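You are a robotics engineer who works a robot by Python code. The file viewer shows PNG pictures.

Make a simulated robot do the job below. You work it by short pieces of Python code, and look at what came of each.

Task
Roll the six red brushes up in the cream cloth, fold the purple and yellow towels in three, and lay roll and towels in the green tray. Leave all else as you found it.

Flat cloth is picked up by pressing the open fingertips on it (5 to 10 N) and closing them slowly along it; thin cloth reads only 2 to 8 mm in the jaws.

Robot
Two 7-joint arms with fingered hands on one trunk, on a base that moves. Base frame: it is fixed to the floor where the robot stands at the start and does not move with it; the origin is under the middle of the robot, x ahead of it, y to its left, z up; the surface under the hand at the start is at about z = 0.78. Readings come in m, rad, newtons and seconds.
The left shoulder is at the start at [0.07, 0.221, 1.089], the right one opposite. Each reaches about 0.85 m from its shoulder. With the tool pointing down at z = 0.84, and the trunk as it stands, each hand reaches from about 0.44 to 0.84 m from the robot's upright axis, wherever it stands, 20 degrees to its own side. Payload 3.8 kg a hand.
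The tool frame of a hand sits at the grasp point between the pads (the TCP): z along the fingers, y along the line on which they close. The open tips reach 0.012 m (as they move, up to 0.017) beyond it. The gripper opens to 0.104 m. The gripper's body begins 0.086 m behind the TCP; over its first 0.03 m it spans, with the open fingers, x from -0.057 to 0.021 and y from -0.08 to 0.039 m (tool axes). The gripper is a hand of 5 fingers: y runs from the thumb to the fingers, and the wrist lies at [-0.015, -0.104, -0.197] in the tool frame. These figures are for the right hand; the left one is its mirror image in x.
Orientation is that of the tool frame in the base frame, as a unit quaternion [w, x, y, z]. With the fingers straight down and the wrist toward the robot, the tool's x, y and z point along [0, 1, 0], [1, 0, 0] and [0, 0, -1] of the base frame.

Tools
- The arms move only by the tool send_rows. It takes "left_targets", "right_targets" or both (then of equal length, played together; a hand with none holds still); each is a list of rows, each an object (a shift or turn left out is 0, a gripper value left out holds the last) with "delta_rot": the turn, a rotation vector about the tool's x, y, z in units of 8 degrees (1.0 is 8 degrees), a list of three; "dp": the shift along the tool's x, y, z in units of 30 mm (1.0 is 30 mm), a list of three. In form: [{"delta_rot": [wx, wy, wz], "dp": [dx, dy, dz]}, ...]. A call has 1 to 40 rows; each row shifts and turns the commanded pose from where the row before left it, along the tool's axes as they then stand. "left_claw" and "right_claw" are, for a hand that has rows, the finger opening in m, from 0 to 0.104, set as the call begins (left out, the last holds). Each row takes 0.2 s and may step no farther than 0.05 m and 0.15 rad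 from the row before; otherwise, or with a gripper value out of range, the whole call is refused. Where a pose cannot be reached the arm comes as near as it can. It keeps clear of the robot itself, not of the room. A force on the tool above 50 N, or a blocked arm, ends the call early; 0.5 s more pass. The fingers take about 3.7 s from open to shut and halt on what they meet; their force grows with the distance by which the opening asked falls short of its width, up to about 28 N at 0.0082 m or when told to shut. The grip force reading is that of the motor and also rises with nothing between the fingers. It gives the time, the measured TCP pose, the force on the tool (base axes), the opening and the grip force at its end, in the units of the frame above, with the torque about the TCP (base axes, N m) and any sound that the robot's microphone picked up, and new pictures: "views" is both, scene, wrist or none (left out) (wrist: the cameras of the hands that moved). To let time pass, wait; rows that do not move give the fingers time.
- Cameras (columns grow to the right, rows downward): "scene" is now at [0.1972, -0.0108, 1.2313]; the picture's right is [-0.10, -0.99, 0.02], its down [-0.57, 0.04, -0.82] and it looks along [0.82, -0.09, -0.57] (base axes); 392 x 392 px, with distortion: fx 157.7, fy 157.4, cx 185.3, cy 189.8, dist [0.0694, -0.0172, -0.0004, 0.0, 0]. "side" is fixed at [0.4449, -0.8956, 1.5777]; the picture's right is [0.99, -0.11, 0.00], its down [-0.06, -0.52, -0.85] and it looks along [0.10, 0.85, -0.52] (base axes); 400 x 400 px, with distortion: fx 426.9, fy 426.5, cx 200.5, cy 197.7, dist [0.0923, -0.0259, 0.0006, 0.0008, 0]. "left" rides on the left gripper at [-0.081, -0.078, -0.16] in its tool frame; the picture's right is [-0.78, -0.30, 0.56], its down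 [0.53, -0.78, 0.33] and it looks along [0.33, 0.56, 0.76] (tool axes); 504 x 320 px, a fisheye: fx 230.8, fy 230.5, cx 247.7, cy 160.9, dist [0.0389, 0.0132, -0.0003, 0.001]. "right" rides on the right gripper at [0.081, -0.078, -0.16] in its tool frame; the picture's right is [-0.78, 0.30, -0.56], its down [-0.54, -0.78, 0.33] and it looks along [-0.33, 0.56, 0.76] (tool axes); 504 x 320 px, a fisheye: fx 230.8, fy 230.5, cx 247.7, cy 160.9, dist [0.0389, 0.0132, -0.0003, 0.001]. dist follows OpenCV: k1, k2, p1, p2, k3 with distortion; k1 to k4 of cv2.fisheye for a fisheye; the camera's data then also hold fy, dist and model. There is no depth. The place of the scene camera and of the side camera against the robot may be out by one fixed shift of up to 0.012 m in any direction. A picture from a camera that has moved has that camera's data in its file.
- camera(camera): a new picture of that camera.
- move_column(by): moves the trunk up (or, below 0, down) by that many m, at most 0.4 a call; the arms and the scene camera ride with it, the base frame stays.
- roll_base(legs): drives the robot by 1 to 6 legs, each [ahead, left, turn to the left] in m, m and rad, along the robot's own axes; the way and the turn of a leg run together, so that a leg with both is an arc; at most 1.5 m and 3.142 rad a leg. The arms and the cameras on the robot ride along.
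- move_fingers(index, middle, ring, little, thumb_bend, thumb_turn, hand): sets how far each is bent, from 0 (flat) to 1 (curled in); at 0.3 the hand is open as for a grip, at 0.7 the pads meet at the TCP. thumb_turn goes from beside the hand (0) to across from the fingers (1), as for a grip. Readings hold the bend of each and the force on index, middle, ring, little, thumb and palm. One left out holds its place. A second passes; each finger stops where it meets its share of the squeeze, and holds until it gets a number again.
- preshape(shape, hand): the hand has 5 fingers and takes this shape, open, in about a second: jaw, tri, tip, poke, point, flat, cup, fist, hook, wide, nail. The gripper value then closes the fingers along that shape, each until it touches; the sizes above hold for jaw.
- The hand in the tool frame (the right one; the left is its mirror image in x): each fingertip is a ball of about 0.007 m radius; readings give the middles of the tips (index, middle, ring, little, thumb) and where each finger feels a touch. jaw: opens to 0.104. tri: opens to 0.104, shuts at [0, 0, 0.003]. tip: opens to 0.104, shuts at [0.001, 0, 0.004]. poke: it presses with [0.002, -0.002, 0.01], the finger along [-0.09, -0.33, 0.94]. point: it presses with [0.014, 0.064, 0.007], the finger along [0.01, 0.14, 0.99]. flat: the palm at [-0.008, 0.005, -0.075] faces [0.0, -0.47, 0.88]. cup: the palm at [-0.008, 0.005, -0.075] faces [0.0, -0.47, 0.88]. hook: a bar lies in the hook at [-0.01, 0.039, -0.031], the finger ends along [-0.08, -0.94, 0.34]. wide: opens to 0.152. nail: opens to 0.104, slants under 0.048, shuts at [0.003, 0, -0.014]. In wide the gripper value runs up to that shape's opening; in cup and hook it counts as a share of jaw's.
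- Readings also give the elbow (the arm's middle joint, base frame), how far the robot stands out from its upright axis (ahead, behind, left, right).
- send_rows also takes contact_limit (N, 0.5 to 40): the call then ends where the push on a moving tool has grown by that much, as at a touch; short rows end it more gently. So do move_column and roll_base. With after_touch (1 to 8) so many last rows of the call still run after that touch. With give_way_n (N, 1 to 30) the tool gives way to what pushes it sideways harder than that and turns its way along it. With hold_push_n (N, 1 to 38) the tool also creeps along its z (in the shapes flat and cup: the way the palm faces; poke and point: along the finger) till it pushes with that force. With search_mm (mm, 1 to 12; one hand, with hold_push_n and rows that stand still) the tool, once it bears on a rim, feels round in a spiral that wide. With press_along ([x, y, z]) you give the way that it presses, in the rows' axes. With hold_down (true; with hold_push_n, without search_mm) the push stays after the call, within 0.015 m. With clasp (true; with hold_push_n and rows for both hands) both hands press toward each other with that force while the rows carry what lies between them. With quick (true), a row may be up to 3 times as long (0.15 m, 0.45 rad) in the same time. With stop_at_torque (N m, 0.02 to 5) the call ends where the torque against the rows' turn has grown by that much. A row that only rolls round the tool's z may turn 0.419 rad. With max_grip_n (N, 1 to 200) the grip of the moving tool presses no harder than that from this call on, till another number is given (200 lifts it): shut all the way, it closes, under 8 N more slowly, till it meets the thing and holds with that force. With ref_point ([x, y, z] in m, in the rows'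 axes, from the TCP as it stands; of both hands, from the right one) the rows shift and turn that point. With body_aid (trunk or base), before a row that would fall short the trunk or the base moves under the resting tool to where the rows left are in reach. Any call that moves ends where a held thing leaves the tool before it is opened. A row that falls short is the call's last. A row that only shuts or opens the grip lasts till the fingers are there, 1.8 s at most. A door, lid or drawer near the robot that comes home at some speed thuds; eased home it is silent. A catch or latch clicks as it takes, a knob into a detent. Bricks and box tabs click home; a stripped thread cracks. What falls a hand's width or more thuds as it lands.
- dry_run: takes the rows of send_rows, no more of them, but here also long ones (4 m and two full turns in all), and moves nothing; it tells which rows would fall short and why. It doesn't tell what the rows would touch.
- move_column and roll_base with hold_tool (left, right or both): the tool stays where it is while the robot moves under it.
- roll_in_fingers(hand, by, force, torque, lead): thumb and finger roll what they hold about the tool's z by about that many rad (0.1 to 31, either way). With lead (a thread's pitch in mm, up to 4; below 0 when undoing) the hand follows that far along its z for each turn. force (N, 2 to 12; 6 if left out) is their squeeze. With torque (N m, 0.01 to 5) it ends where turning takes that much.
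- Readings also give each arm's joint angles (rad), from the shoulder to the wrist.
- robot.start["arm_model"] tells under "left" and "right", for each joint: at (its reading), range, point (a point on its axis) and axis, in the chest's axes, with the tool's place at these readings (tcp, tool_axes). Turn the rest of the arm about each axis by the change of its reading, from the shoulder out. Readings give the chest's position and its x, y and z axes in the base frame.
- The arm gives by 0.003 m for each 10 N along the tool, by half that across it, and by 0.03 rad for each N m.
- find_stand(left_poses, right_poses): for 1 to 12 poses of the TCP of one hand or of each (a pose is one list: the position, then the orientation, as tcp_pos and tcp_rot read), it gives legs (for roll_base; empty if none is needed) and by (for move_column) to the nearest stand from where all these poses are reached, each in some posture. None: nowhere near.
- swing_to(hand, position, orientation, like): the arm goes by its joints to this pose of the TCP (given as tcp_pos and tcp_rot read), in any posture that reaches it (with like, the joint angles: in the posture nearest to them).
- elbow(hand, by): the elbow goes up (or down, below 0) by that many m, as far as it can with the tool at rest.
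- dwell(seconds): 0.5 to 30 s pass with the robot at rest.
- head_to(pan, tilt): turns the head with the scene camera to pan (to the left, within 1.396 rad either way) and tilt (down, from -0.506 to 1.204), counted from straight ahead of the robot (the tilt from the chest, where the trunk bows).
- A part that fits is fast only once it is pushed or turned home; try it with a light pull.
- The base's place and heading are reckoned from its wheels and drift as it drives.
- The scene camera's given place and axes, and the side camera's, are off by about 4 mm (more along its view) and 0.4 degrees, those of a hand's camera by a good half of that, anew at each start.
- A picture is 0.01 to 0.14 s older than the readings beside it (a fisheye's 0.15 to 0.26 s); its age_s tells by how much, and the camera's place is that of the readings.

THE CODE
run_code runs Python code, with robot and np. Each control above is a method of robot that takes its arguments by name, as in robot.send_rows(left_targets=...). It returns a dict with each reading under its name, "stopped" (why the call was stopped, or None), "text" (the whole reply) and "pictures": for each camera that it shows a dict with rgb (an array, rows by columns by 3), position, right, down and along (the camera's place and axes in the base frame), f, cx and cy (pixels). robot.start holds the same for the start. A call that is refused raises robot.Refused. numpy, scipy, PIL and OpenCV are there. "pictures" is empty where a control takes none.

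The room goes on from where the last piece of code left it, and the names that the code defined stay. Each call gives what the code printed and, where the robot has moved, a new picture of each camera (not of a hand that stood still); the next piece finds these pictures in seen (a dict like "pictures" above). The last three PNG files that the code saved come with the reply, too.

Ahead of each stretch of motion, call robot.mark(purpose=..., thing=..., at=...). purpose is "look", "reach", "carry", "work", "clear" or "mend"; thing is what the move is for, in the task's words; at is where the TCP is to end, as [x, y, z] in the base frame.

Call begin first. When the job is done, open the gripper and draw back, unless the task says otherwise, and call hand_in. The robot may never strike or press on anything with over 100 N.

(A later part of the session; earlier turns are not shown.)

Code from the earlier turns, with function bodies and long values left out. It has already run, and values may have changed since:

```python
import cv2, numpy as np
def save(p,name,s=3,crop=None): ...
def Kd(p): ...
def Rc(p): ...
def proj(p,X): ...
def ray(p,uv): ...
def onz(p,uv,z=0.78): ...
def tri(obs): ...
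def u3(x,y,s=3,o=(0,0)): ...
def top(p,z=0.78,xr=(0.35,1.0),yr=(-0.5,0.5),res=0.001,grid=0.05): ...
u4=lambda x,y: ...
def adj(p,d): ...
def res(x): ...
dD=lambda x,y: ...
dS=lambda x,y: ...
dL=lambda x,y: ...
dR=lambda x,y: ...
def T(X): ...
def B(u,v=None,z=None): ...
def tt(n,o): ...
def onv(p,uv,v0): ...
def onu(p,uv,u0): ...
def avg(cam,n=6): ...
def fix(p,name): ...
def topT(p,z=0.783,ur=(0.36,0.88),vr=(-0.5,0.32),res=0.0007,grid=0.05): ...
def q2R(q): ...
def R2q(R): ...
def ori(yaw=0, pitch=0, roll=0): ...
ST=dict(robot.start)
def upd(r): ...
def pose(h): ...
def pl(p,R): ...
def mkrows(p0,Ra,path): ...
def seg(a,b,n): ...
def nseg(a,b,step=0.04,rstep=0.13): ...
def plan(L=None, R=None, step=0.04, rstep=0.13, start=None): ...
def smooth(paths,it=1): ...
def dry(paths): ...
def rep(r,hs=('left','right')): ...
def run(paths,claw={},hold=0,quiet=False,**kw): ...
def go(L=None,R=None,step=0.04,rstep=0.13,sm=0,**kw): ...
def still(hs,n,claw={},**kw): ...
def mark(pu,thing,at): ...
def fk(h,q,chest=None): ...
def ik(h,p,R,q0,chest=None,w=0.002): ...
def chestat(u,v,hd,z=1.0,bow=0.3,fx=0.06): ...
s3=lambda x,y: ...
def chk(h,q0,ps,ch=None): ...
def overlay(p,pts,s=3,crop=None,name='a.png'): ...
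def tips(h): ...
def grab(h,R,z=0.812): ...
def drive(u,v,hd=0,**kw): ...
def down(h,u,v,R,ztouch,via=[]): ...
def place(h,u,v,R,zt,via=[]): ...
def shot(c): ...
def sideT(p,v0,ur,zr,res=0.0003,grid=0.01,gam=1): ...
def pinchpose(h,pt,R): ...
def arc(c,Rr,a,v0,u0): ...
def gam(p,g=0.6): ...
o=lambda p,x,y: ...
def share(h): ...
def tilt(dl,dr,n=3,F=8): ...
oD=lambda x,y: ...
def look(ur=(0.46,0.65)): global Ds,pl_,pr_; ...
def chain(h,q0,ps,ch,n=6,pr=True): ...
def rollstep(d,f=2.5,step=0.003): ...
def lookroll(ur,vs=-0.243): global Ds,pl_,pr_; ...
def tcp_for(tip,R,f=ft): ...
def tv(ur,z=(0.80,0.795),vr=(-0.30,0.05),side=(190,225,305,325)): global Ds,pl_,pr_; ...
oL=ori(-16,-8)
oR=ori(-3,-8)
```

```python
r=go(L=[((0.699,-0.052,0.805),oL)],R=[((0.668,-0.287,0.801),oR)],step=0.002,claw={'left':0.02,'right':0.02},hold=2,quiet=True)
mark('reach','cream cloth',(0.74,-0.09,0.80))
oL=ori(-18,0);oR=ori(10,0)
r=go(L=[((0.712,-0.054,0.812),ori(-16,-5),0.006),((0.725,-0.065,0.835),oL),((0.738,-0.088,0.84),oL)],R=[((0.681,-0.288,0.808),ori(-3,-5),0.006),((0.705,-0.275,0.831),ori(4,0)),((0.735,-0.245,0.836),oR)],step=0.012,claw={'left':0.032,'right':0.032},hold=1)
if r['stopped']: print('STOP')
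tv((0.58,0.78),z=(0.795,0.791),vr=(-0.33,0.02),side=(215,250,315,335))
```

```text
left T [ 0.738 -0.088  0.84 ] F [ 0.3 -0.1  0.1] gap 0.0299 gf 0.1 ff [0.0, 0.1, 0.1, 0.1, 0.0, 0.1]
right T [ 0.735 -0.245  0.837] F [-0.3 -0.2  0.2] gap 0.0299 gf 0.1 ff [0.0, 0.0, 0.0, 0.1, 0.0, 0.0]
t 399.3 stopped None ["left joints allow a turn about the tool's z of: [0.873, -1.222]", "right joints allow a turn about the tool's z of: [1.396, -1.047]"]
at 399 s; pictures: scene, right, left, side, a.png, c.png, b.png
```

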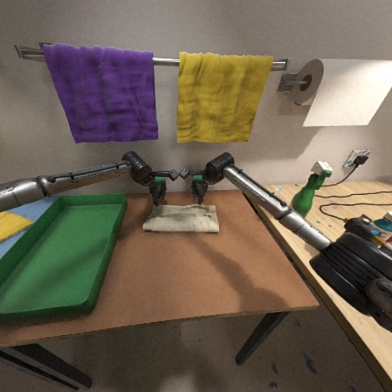

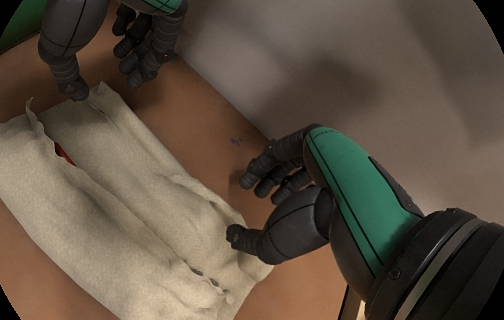

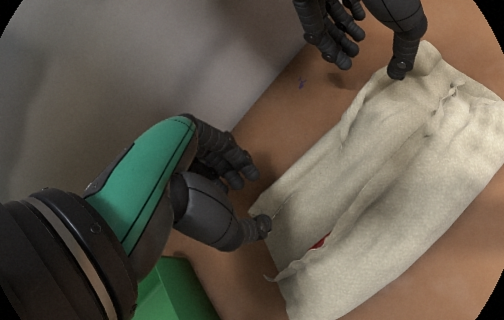

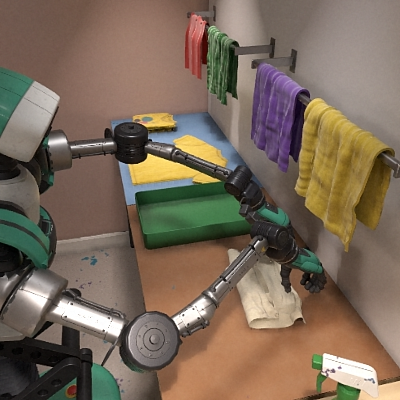

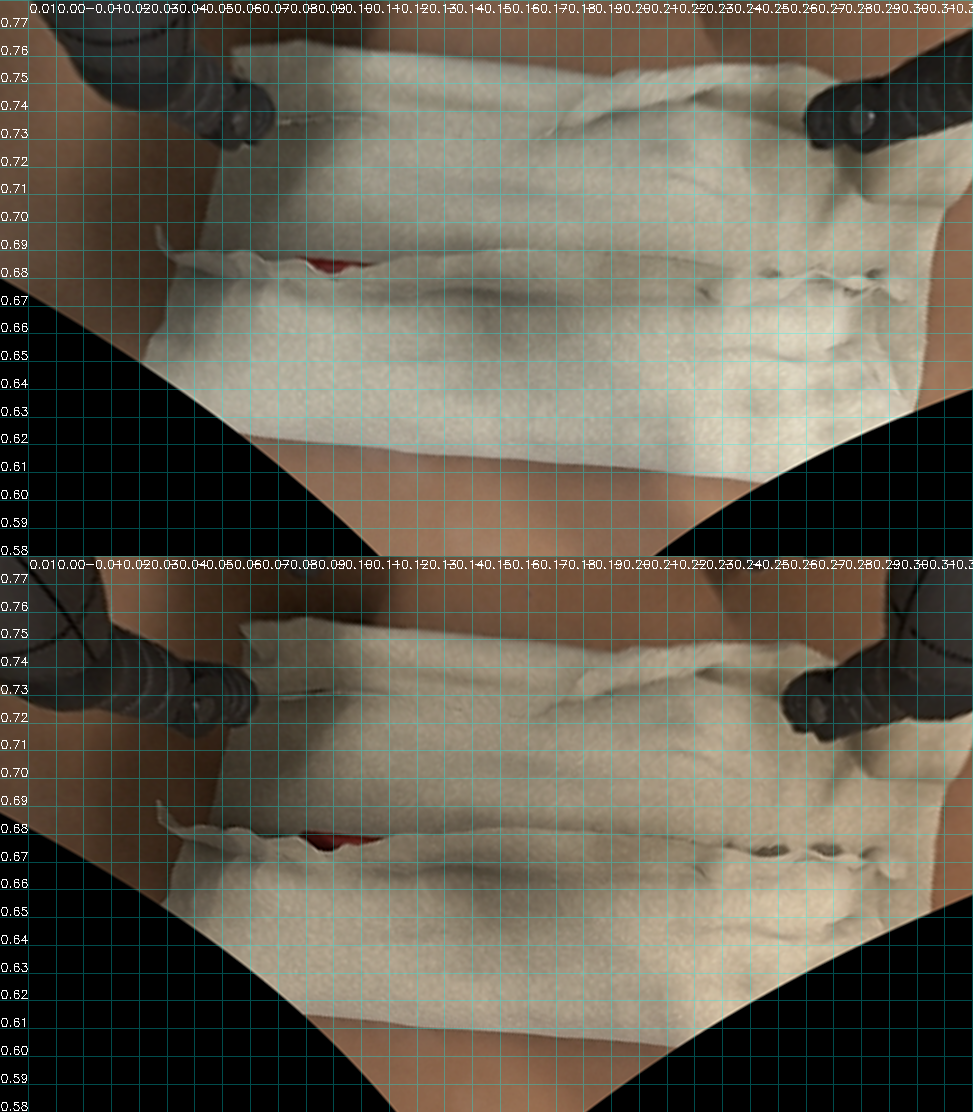

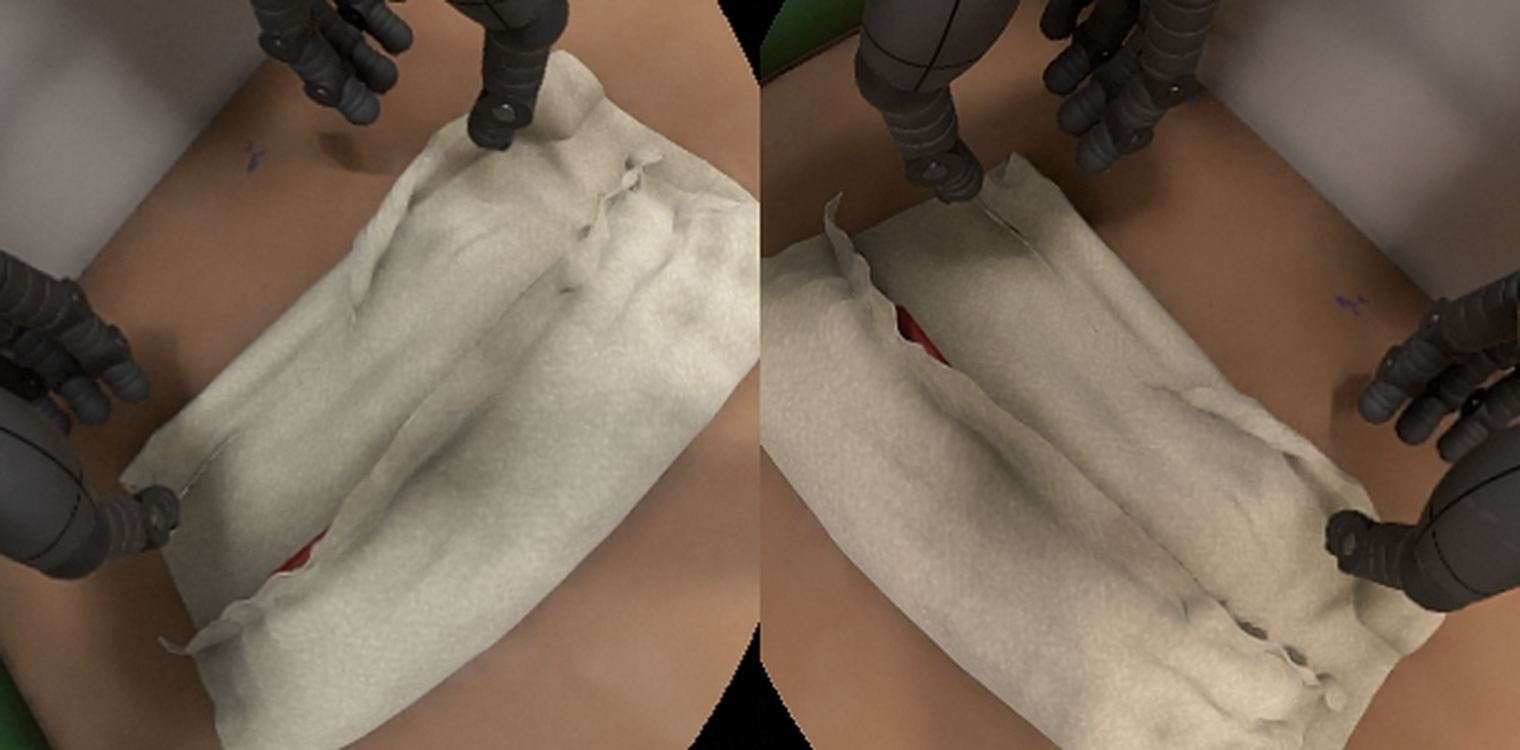

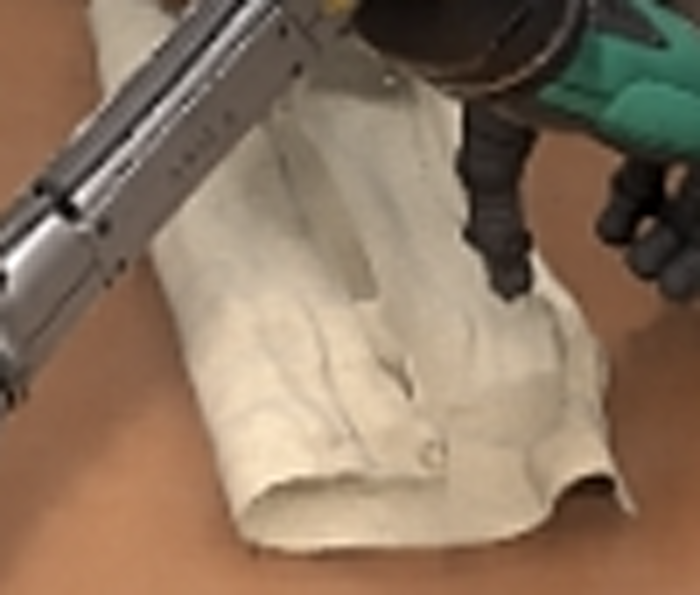

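```python
oL=ori(-16,-2);oR=ori(10,-2)
r=go(L=[((0.744,-0.088,0.815),oL)],R=[((0.739,-0.242,0.811),oR)],step=0.009,quiet=True)
r=go(L=[((0.744,-0.088,0.799),oL)],R=[((0.739,-0.242,0.795),oR)],step=0.005,contact_limit=4,quiet=True)
r=still(['left','right'],4,hold_push_n=3)
r=still(['left','right'],8,claw={'left':0.0,'right':0.0},max_grip_n=12,hold_push_n=3)
r=go(L=[((0.738,-0.088,0.822),oL)],R=[((0.733,-0.242,0.818),oR)],step=0.006,hold=2)
tv((0.58,0.78),z=(0.795,0.791),vr=(-0.33,0.02),side=(215,250,315,335))
```

```text
left T [ 0.743 -0.088  0.799] F [-0.  -1.1  2.4] gap 0.0306 gf 0.1 ff [2.4, 0.1, 0.0, 0.0, 0.1, 0.1]
right T [ 0.739 -0.241  0.793] F [ 0.3 -0.8  3.6] gap 0.0301 gf 0.1 ff [3.5, 0.1, 0.1, 0.0, 0.0, 0.0]
t 402.7 stopped None ["left joints allow a turn about the tool's z of: [0.698, -1.047]", "right joints allow a turn about the tool's z of: [1.396, -0.873]"]
left T [ 0.743 -0.088  0.799] F [ 0.2 -0.2  3.3] gap 0.0 gf 12.0 ff [1.2, 0.0, 0.0, 0.1, 0.0, 0.0]
right T [ 0.739 -0.241  0.793] F [0.1 0.5 3.2] gap 0.0 gf 12.2 ff [0.2, 2.2, 0.1, 0.1, 0.0, 0.0]
t 406.3 stopped None ["left joints allow a turn about the tool's z of: [0.698, -1.047]", "right joints allow a turn about the tool's z of: [1.396, -0.873]"]
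left T [ 0.738 -0.088  0.821] F [ 0.6 -1.2  0. ] gap 0.0 gf 12.4 ff [0.0, 0.0, 0.1, 0.0, 0.0, 0.0]
right T [ 0.733 -0.242  0.817] F [-0.3  0.6 -0.2] gap 0.0 gf 12.0 ff [0.0, 0.0, 0.0, 0.0, 0.0, 0.0]
t 407.8 stopped None ["left joints allow a turn about the tool's z of: [0.873, -1.047]", "right joints allow a turn about the tool's z of: [1.396, -1.047]"]
at 408 s; pictures: scene, right, left, side, a.png, c.png, b.png
```

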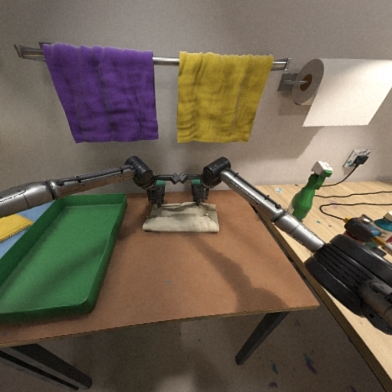

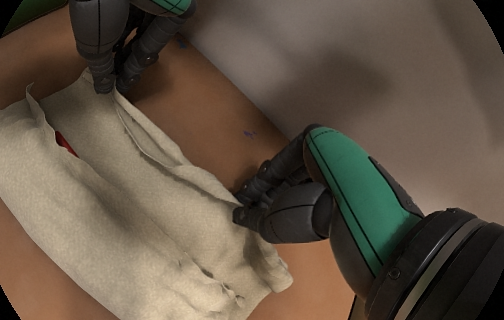

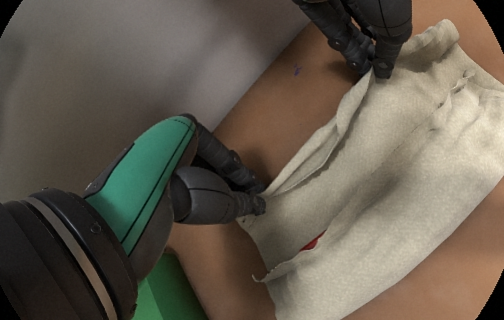

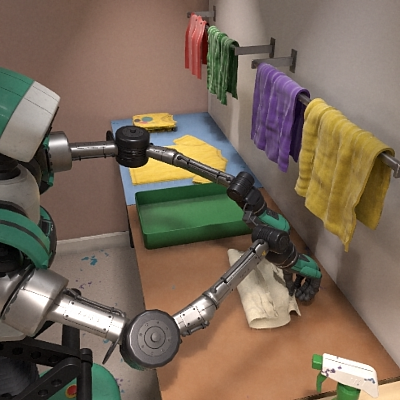

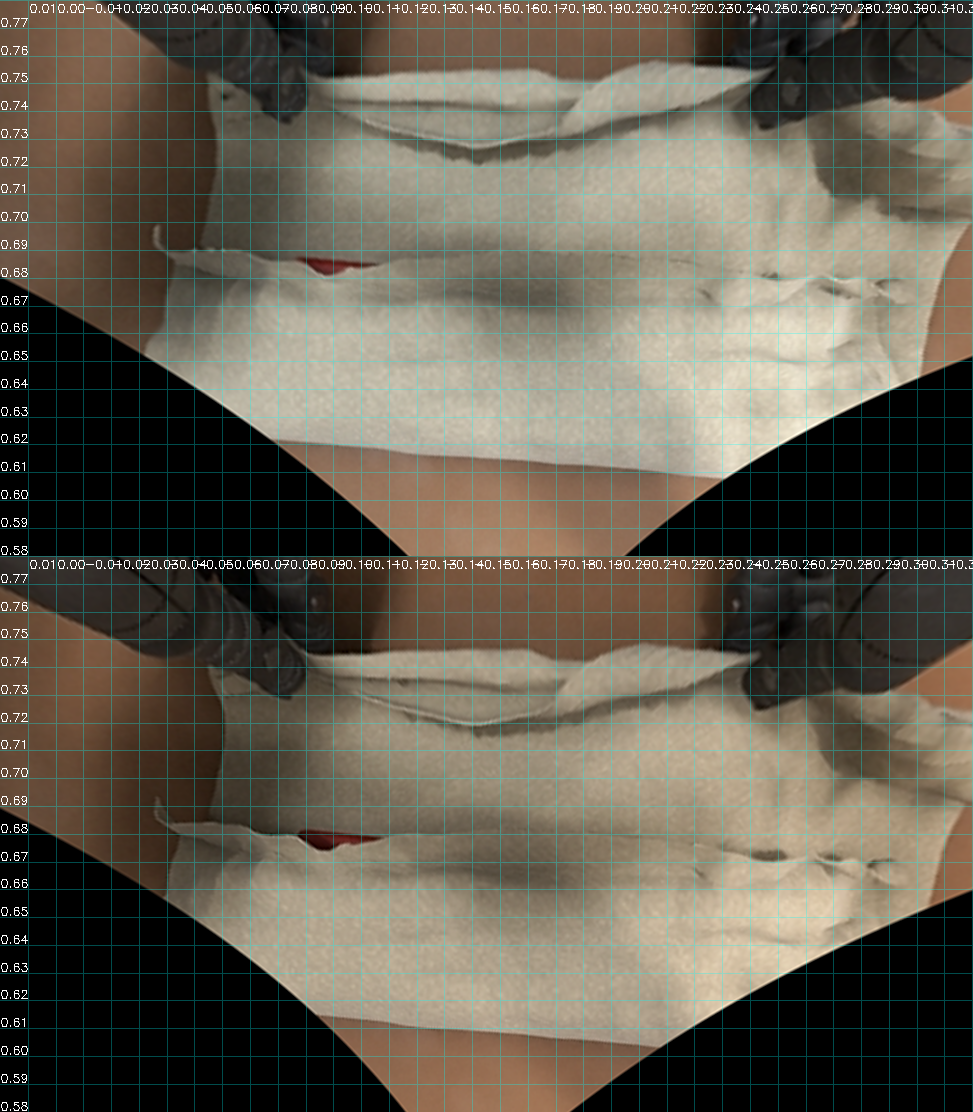

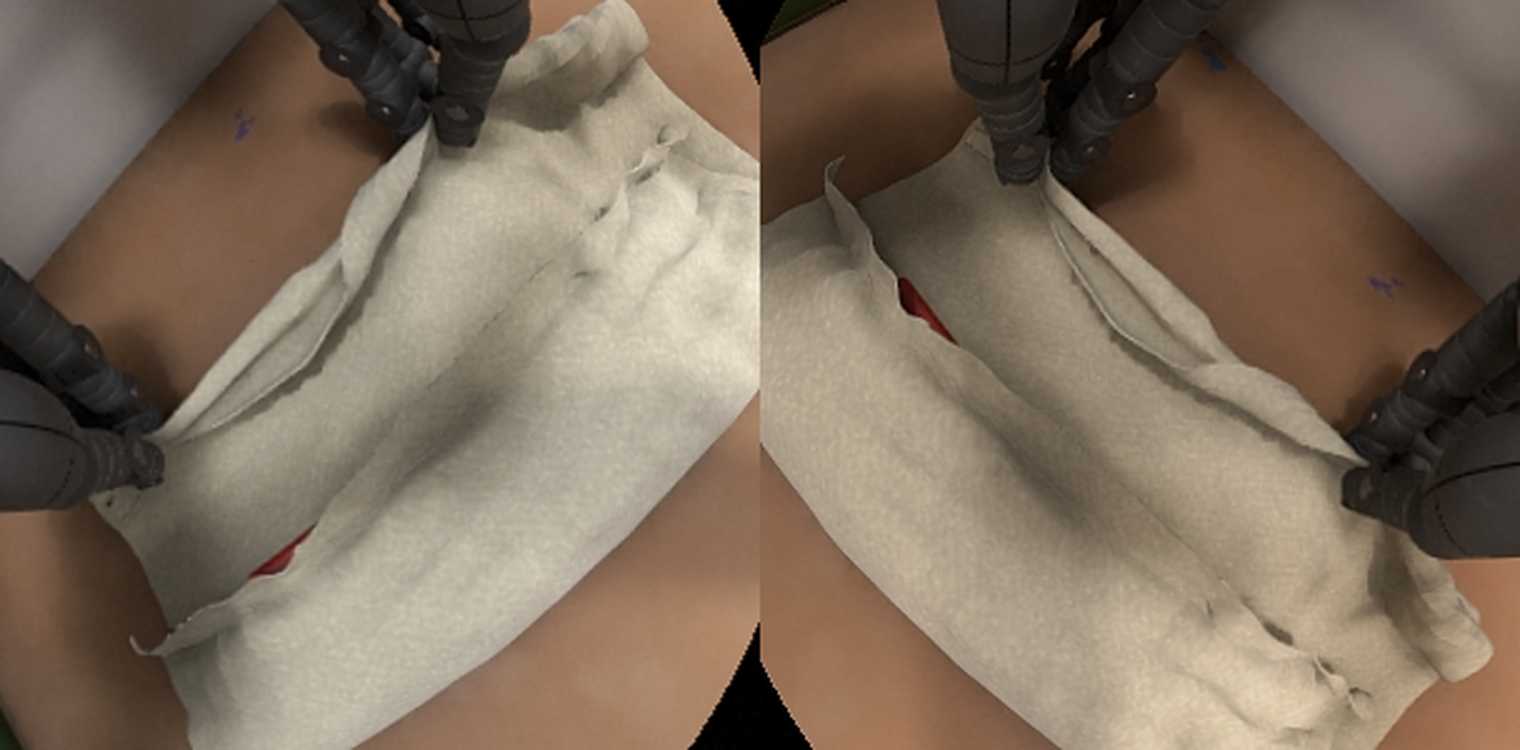

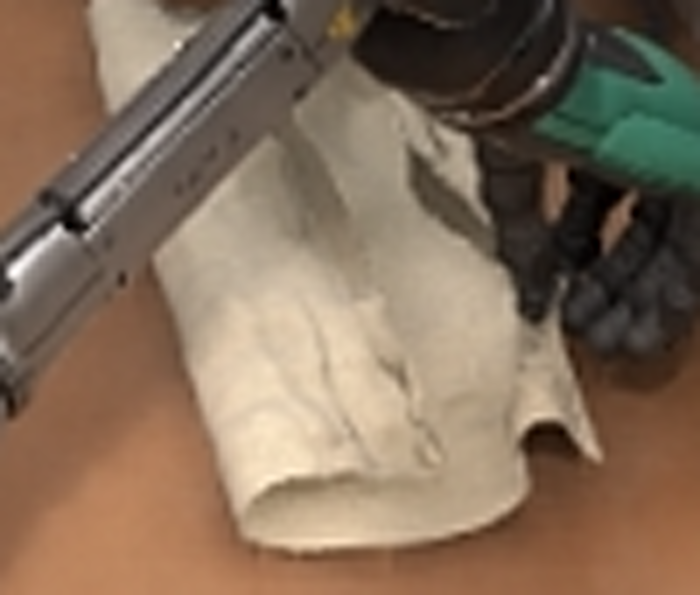

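```python
mark('work','cream cloth',(0.605,-0.078,0.82))
oL=ori(-17,5);oR=ori(9,5)
r=go(L=[((0.718,-0.086,0.846),oL),((0.688,-0.083,0.863),oL),((0.658,-0.080,0.866),oL)],R=[((0.708,-0.240,0.846),oR),((0.677,-0.237,0.863),oR),((0.645,-0.234,0.866),oR)],step=0.006,sm=1,hold=2)
tv((0.56,0.74),z=(0.80,0.796),vr=(-0.33,0.02),side=(215,250,315,335))
```

```text
left T [ 0.658 -0.081  0.867] F [ 0.5 -1.1  0. ] gap 0.0 gf 12.4 ff [0.0, 0.0, 0.0, 0.0, 0.1, 0.0]
right T [ 0.645 -0.234  0.866] F [ 0.2  0.6 -0.1] gap 0.0 gf 12.0 ff [0.0, 0.0, 0.0, 0.0, 0.1, 0.0]
t 412.2 stopped None ["left joints allow a turn about the tool's z of: [1.92, -2.094]", "right joints allow a turn about the tool's z of: [1.047, -2.443]"]
at 413 s; pictures: scene, right, left, side, a.png, c.png, b.png
```

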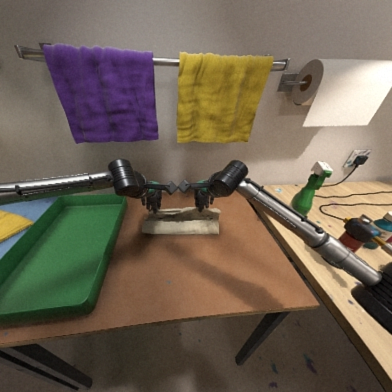

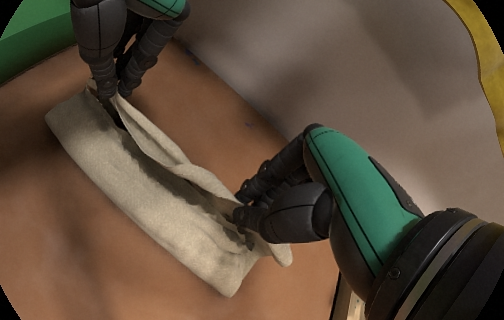

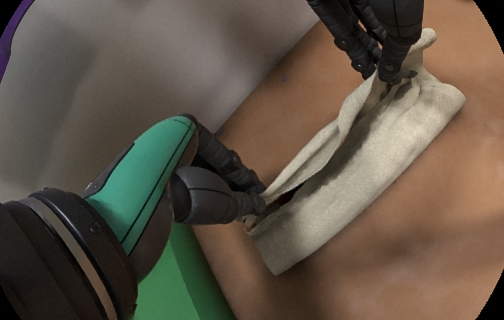

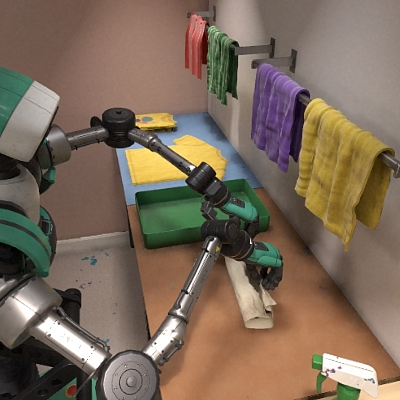

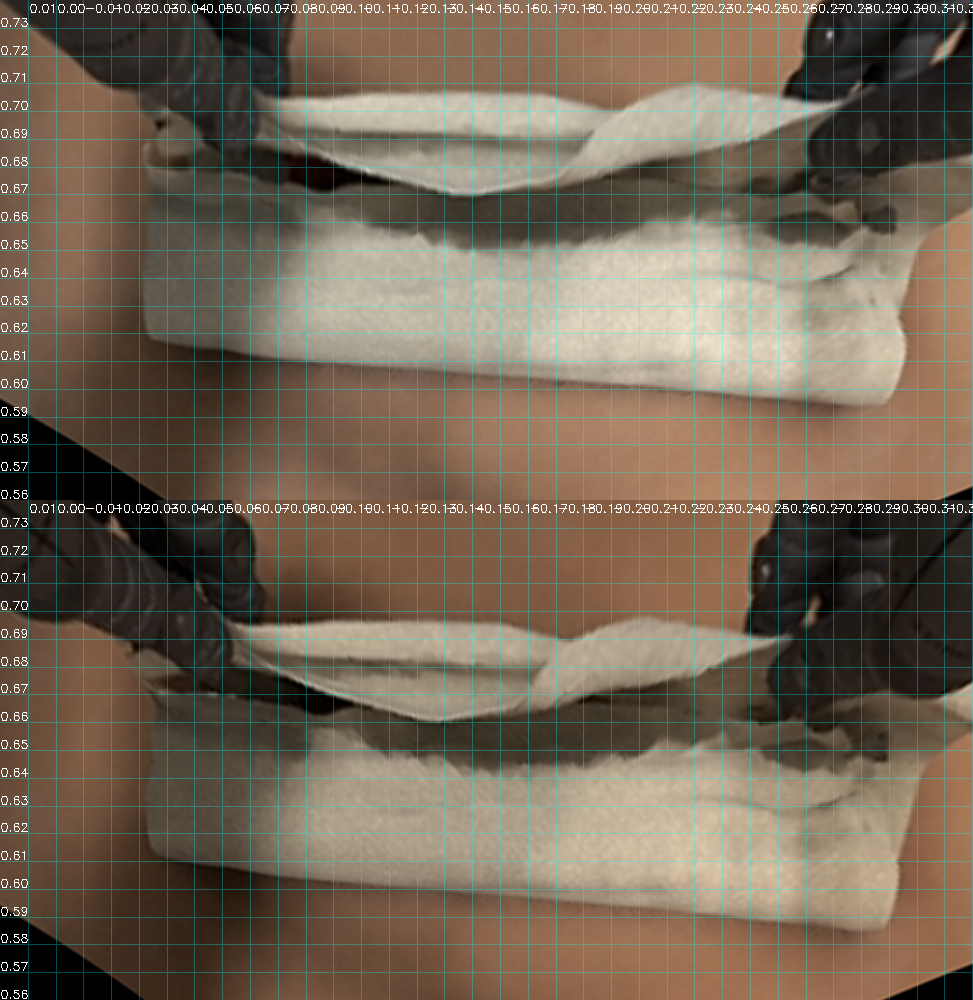

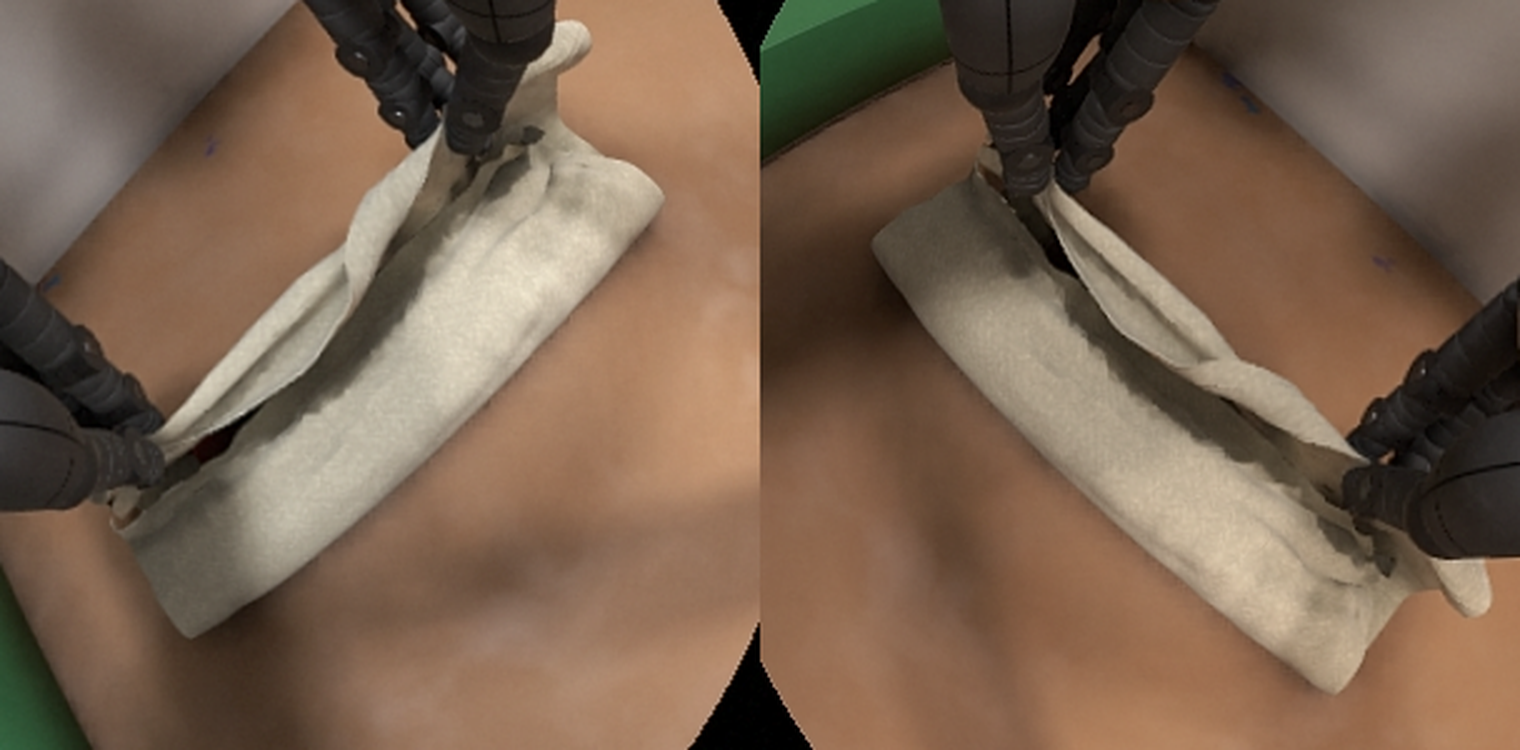

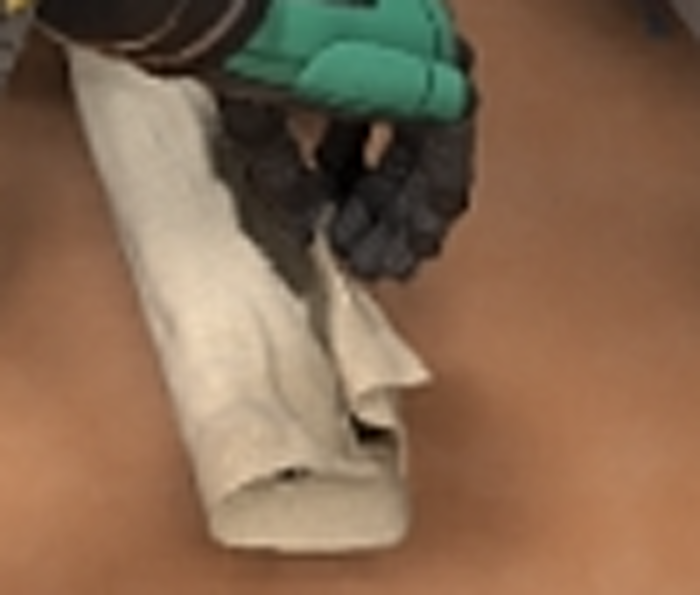

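```python
oL=ori(-18,10);oR=ori(8,10)
r=go(L=[((0.632,-0.078,0.852),oL),((0.610,-0.076,0.832),oL),((0.598,-0.075,0.815),oL)],R=[((0.619,-0.232,0.852),oR),((0.596,-0.229,0.831),oR),((0.584,-0.228,0.812),oR)],step=0.006,sm=1,hold=2)
tv((0.53,0.71),z=(0.80,0.796),vr=(-0.33,0.02),side=(205,255,295,340))
```

```text
left T [ 0.598 -0.075  0.814] F [ 0.3 -0.9  0.3] gap 0.0 gf 11.8 ff [0.0, 0.1, 0.1, 0.0, 0.0, 0.0]
right T [ 0.583 -0.228  0.812] F [0.4 0.3 0. ] gap 0.0 gf 12.1 ff [0.0, 0.0, 0.0, 0.0, 0.1, 0.0]
t 416.5 stopped None ["left joints allow a turn about the tool's z of: [0.698, -2.269]", "right joints allow a turn about the tool's z of: [1.047, -3.84]"]
at 417 s; pictures: scene, right, left, side, a.png, c.png, b.png
```

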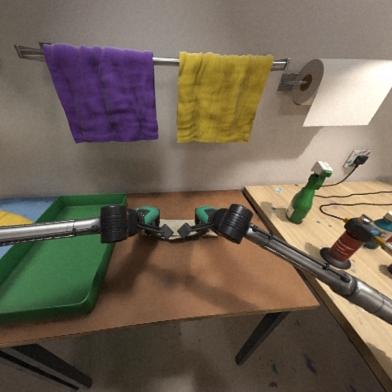

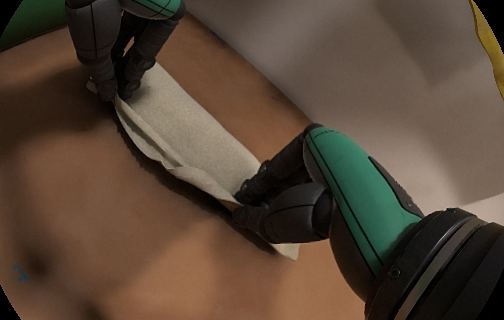

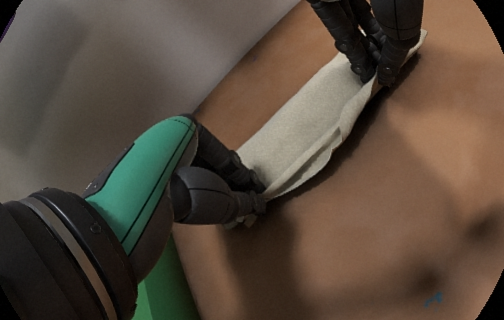

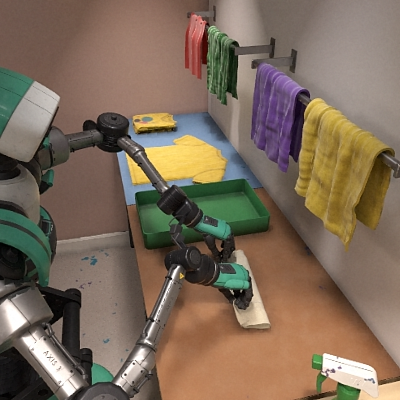

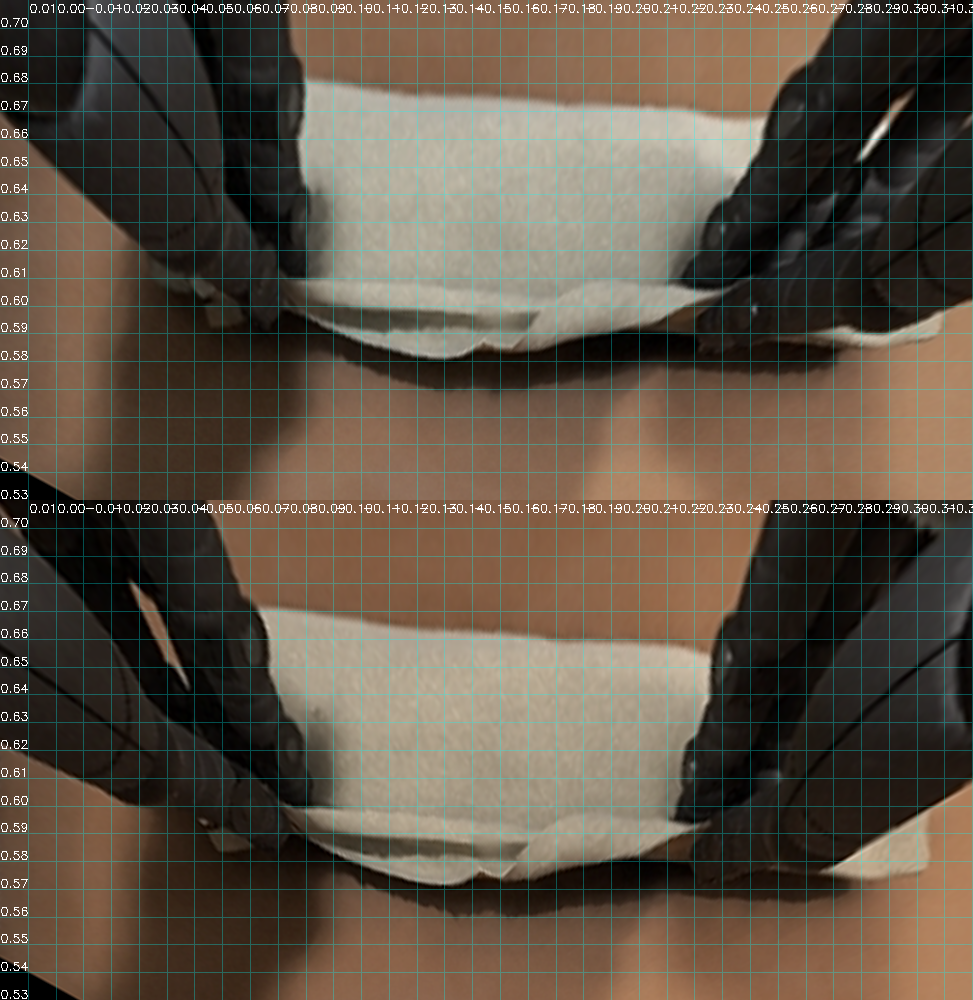

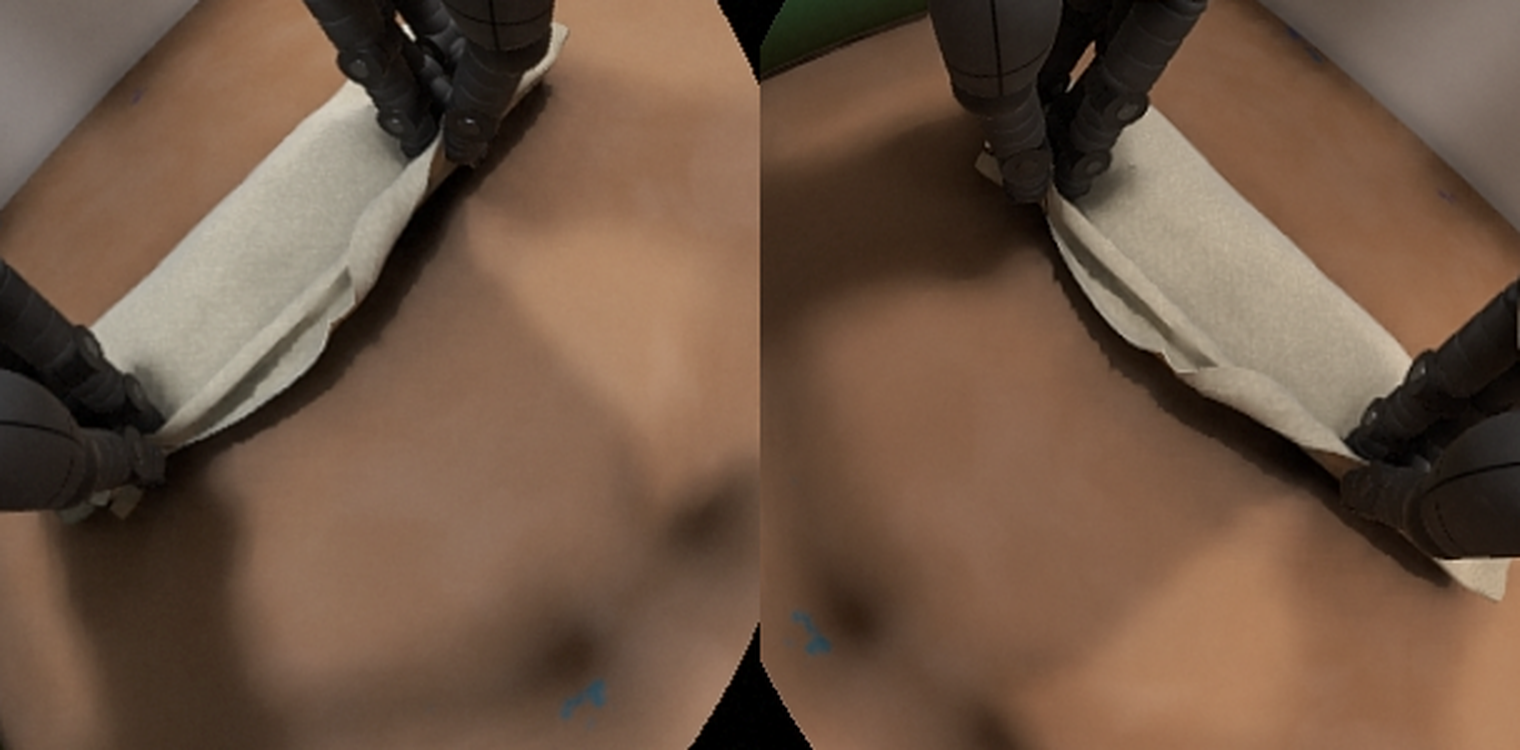

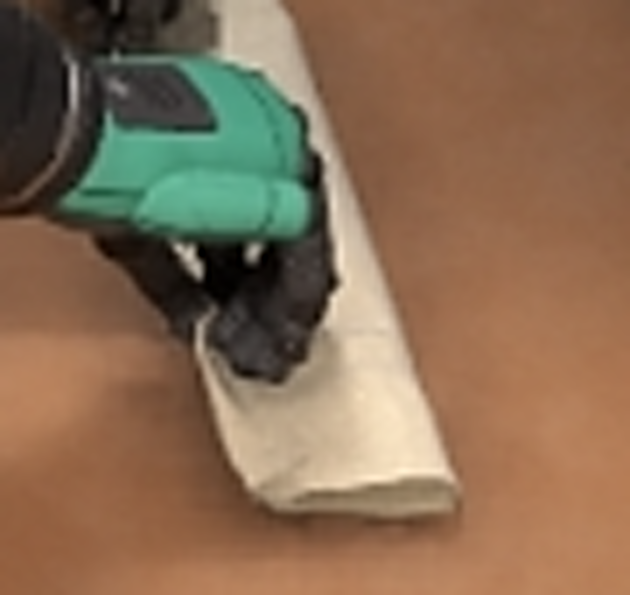

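```python
r=go(L=[((0.585,-0.074,0.806),oL),((0.568,-0.073,0.803),oL)],R=[((0.571,-0.227,0.803),oR),((0.554,-0.226,0.799),oR)],step=0.004,hold=2)
tv((0.51,0.69),z=(0.80,0.796),vr=(-0.33,0.02),side=(205,255,295,340))
```

```text
left T [ 0.568 -0.073  0.803] F [ 0.8 -0.7  0.2] gap 0.0 gf 11.8 ff [0.0, 0.1, 0.0, 0.0, 0.1, 0.0]
right T [ 0.554 -0.225  0.799] F [ 0.3 -0.   0.3] gap 0.0 gf 11.9 ff [0.0, 0.1, 0.1, 0.0, 0.0, 0.0]
t 418.8 stopped None ["left joints allow a turn about the tool's z of: [0.698, -2.094]", "right joints allow a turn about the tool's z of: [1.396, -4.014]"]
at 419 s; pictures: scene, right, left, side, a.png, c.png, b.png
```

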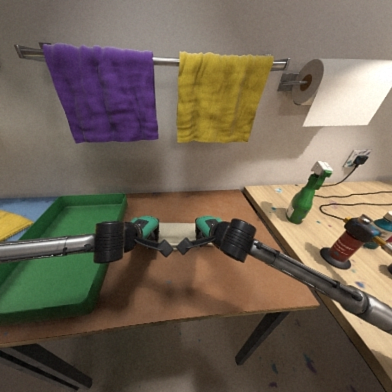

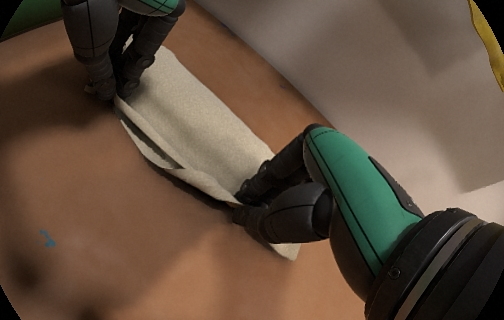

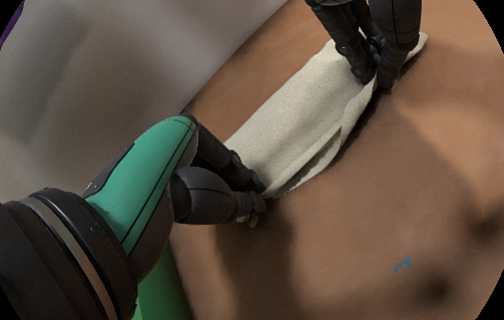

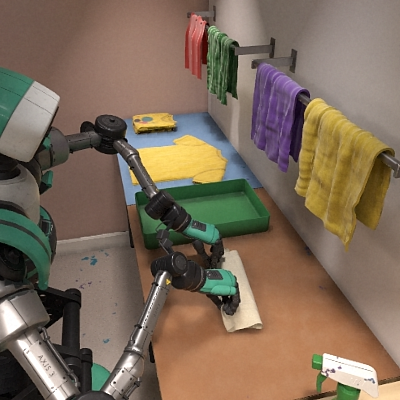

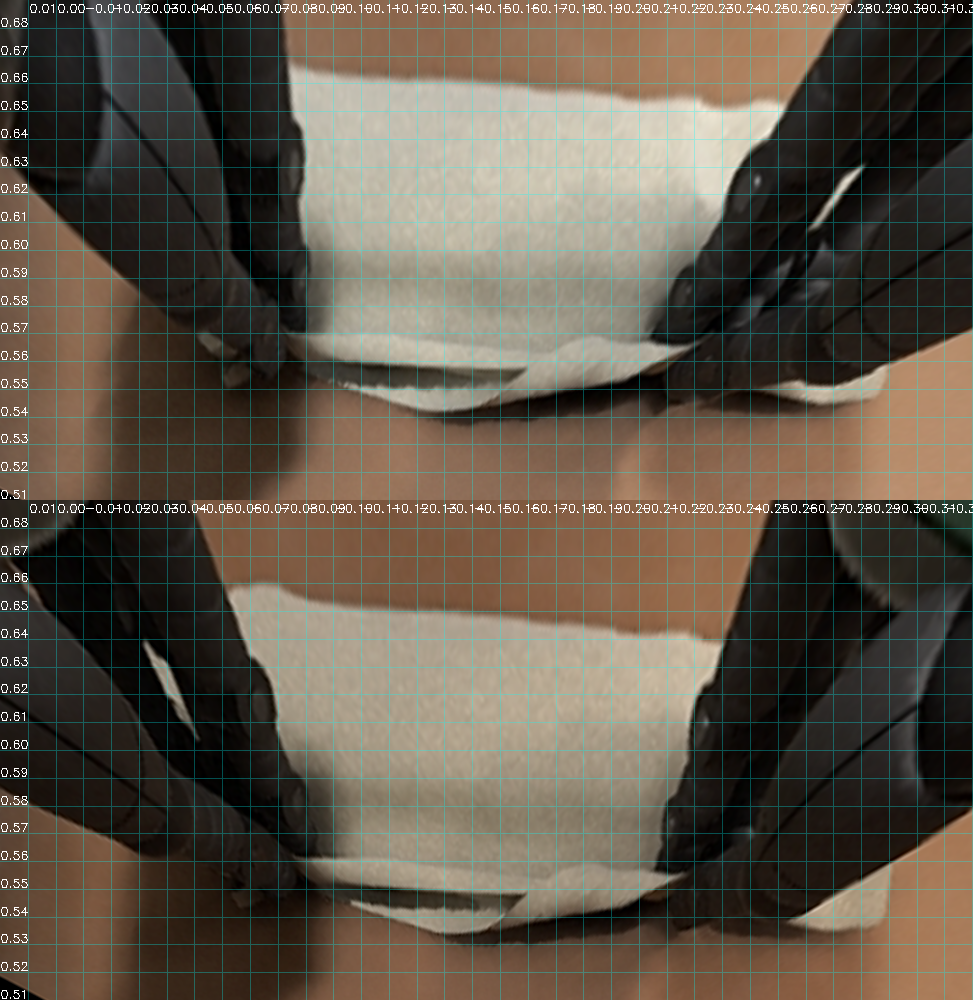

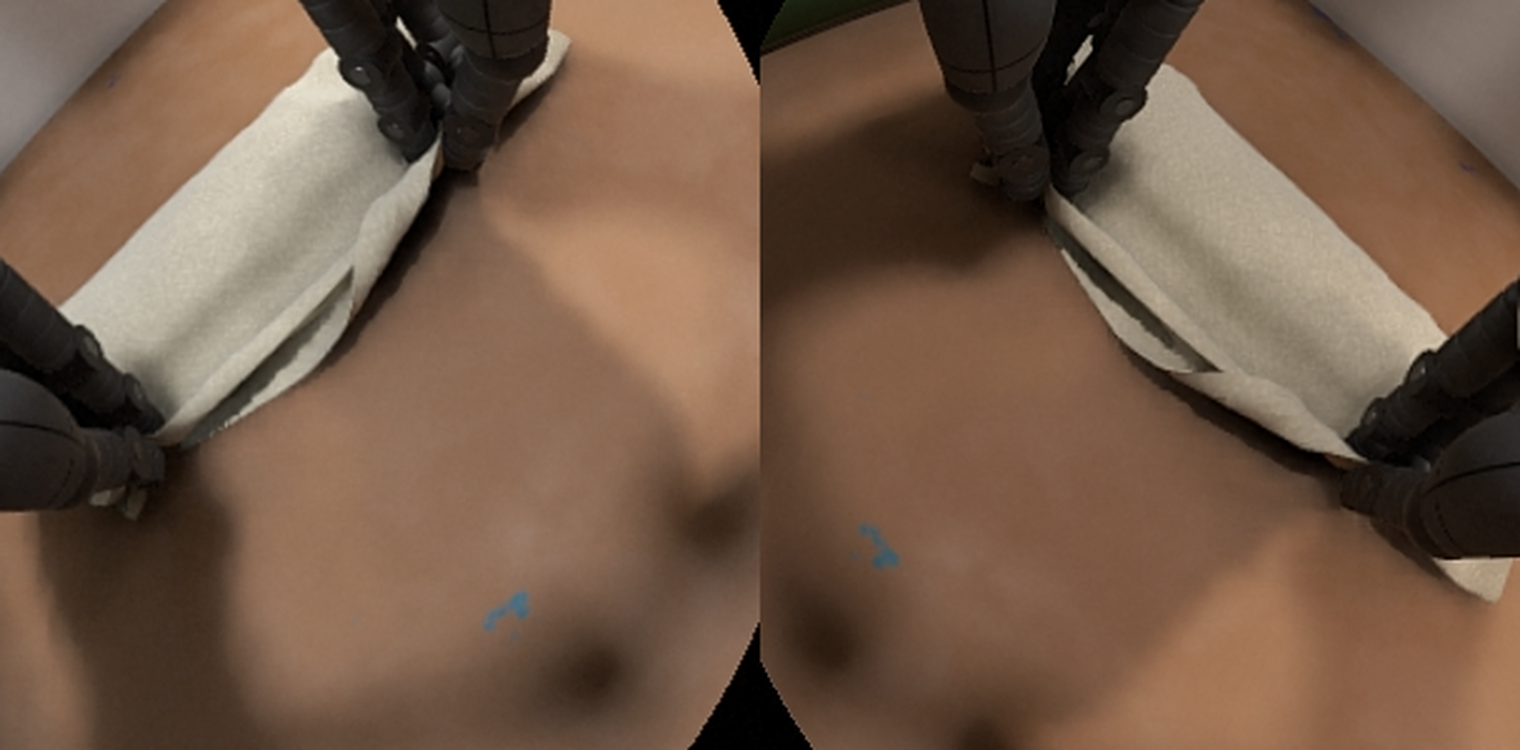

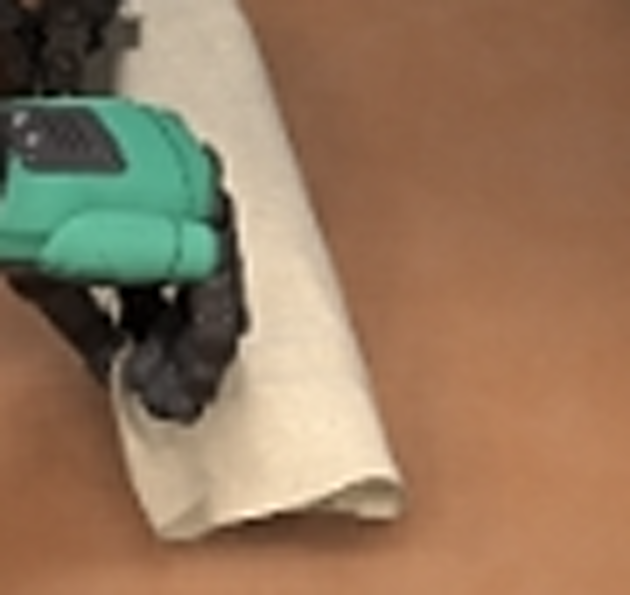

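```python
tv((0.50,0.72),vr=(-0.33,0.02))
for h in ('left','right'):
    print(h,T(pose(h)[0]).round(4)); print(np.round([T(x) for x in tips(h)],4))
print({k:ST[k] for k in ST if 'grip' in k or 'open' in k or 'force' in k})
```

```text
left [ 0.568 -0.073  0.803]
[[ 0.573 -0.081  0.799]
 [ 0.575 -0.064  0.8  ]
 [ 0.577 -0.047  0.801]
 [ 0.58  -0.034  0.816]
 [ 0.564 -0.072  0.797]]
right [ 0.554 -0.225  0.799]
[[ 0.559 -0.218  0.796]
 [ 0.557 -0.236  0.794]
 [ 0.557 -0.253  0.799]
 [ 0.56  -0.269  0.812]
 [ 0.546 -0.226  0.793]]
{'left_force': [0.9, -0.6, 0.2], 'left_grasp_force': 11.8, 'left_finger forces': [0.0, 0.1, 0.0, 0.0, 0.1, 0.0], 'right_force': [0.3, 0.0, 0.3], 'right_grasp_force': 11.9, 'right_finger forces': [0.0, 0.1, 0.1, 0.0, 0.0, 0.0], 'left_mean force': [0.81, -0.52, 0.21], 'right_mean force': [0.28, -0.05, 0.37]}
at 419 s; pictures: a.png, c.png, b.png
```

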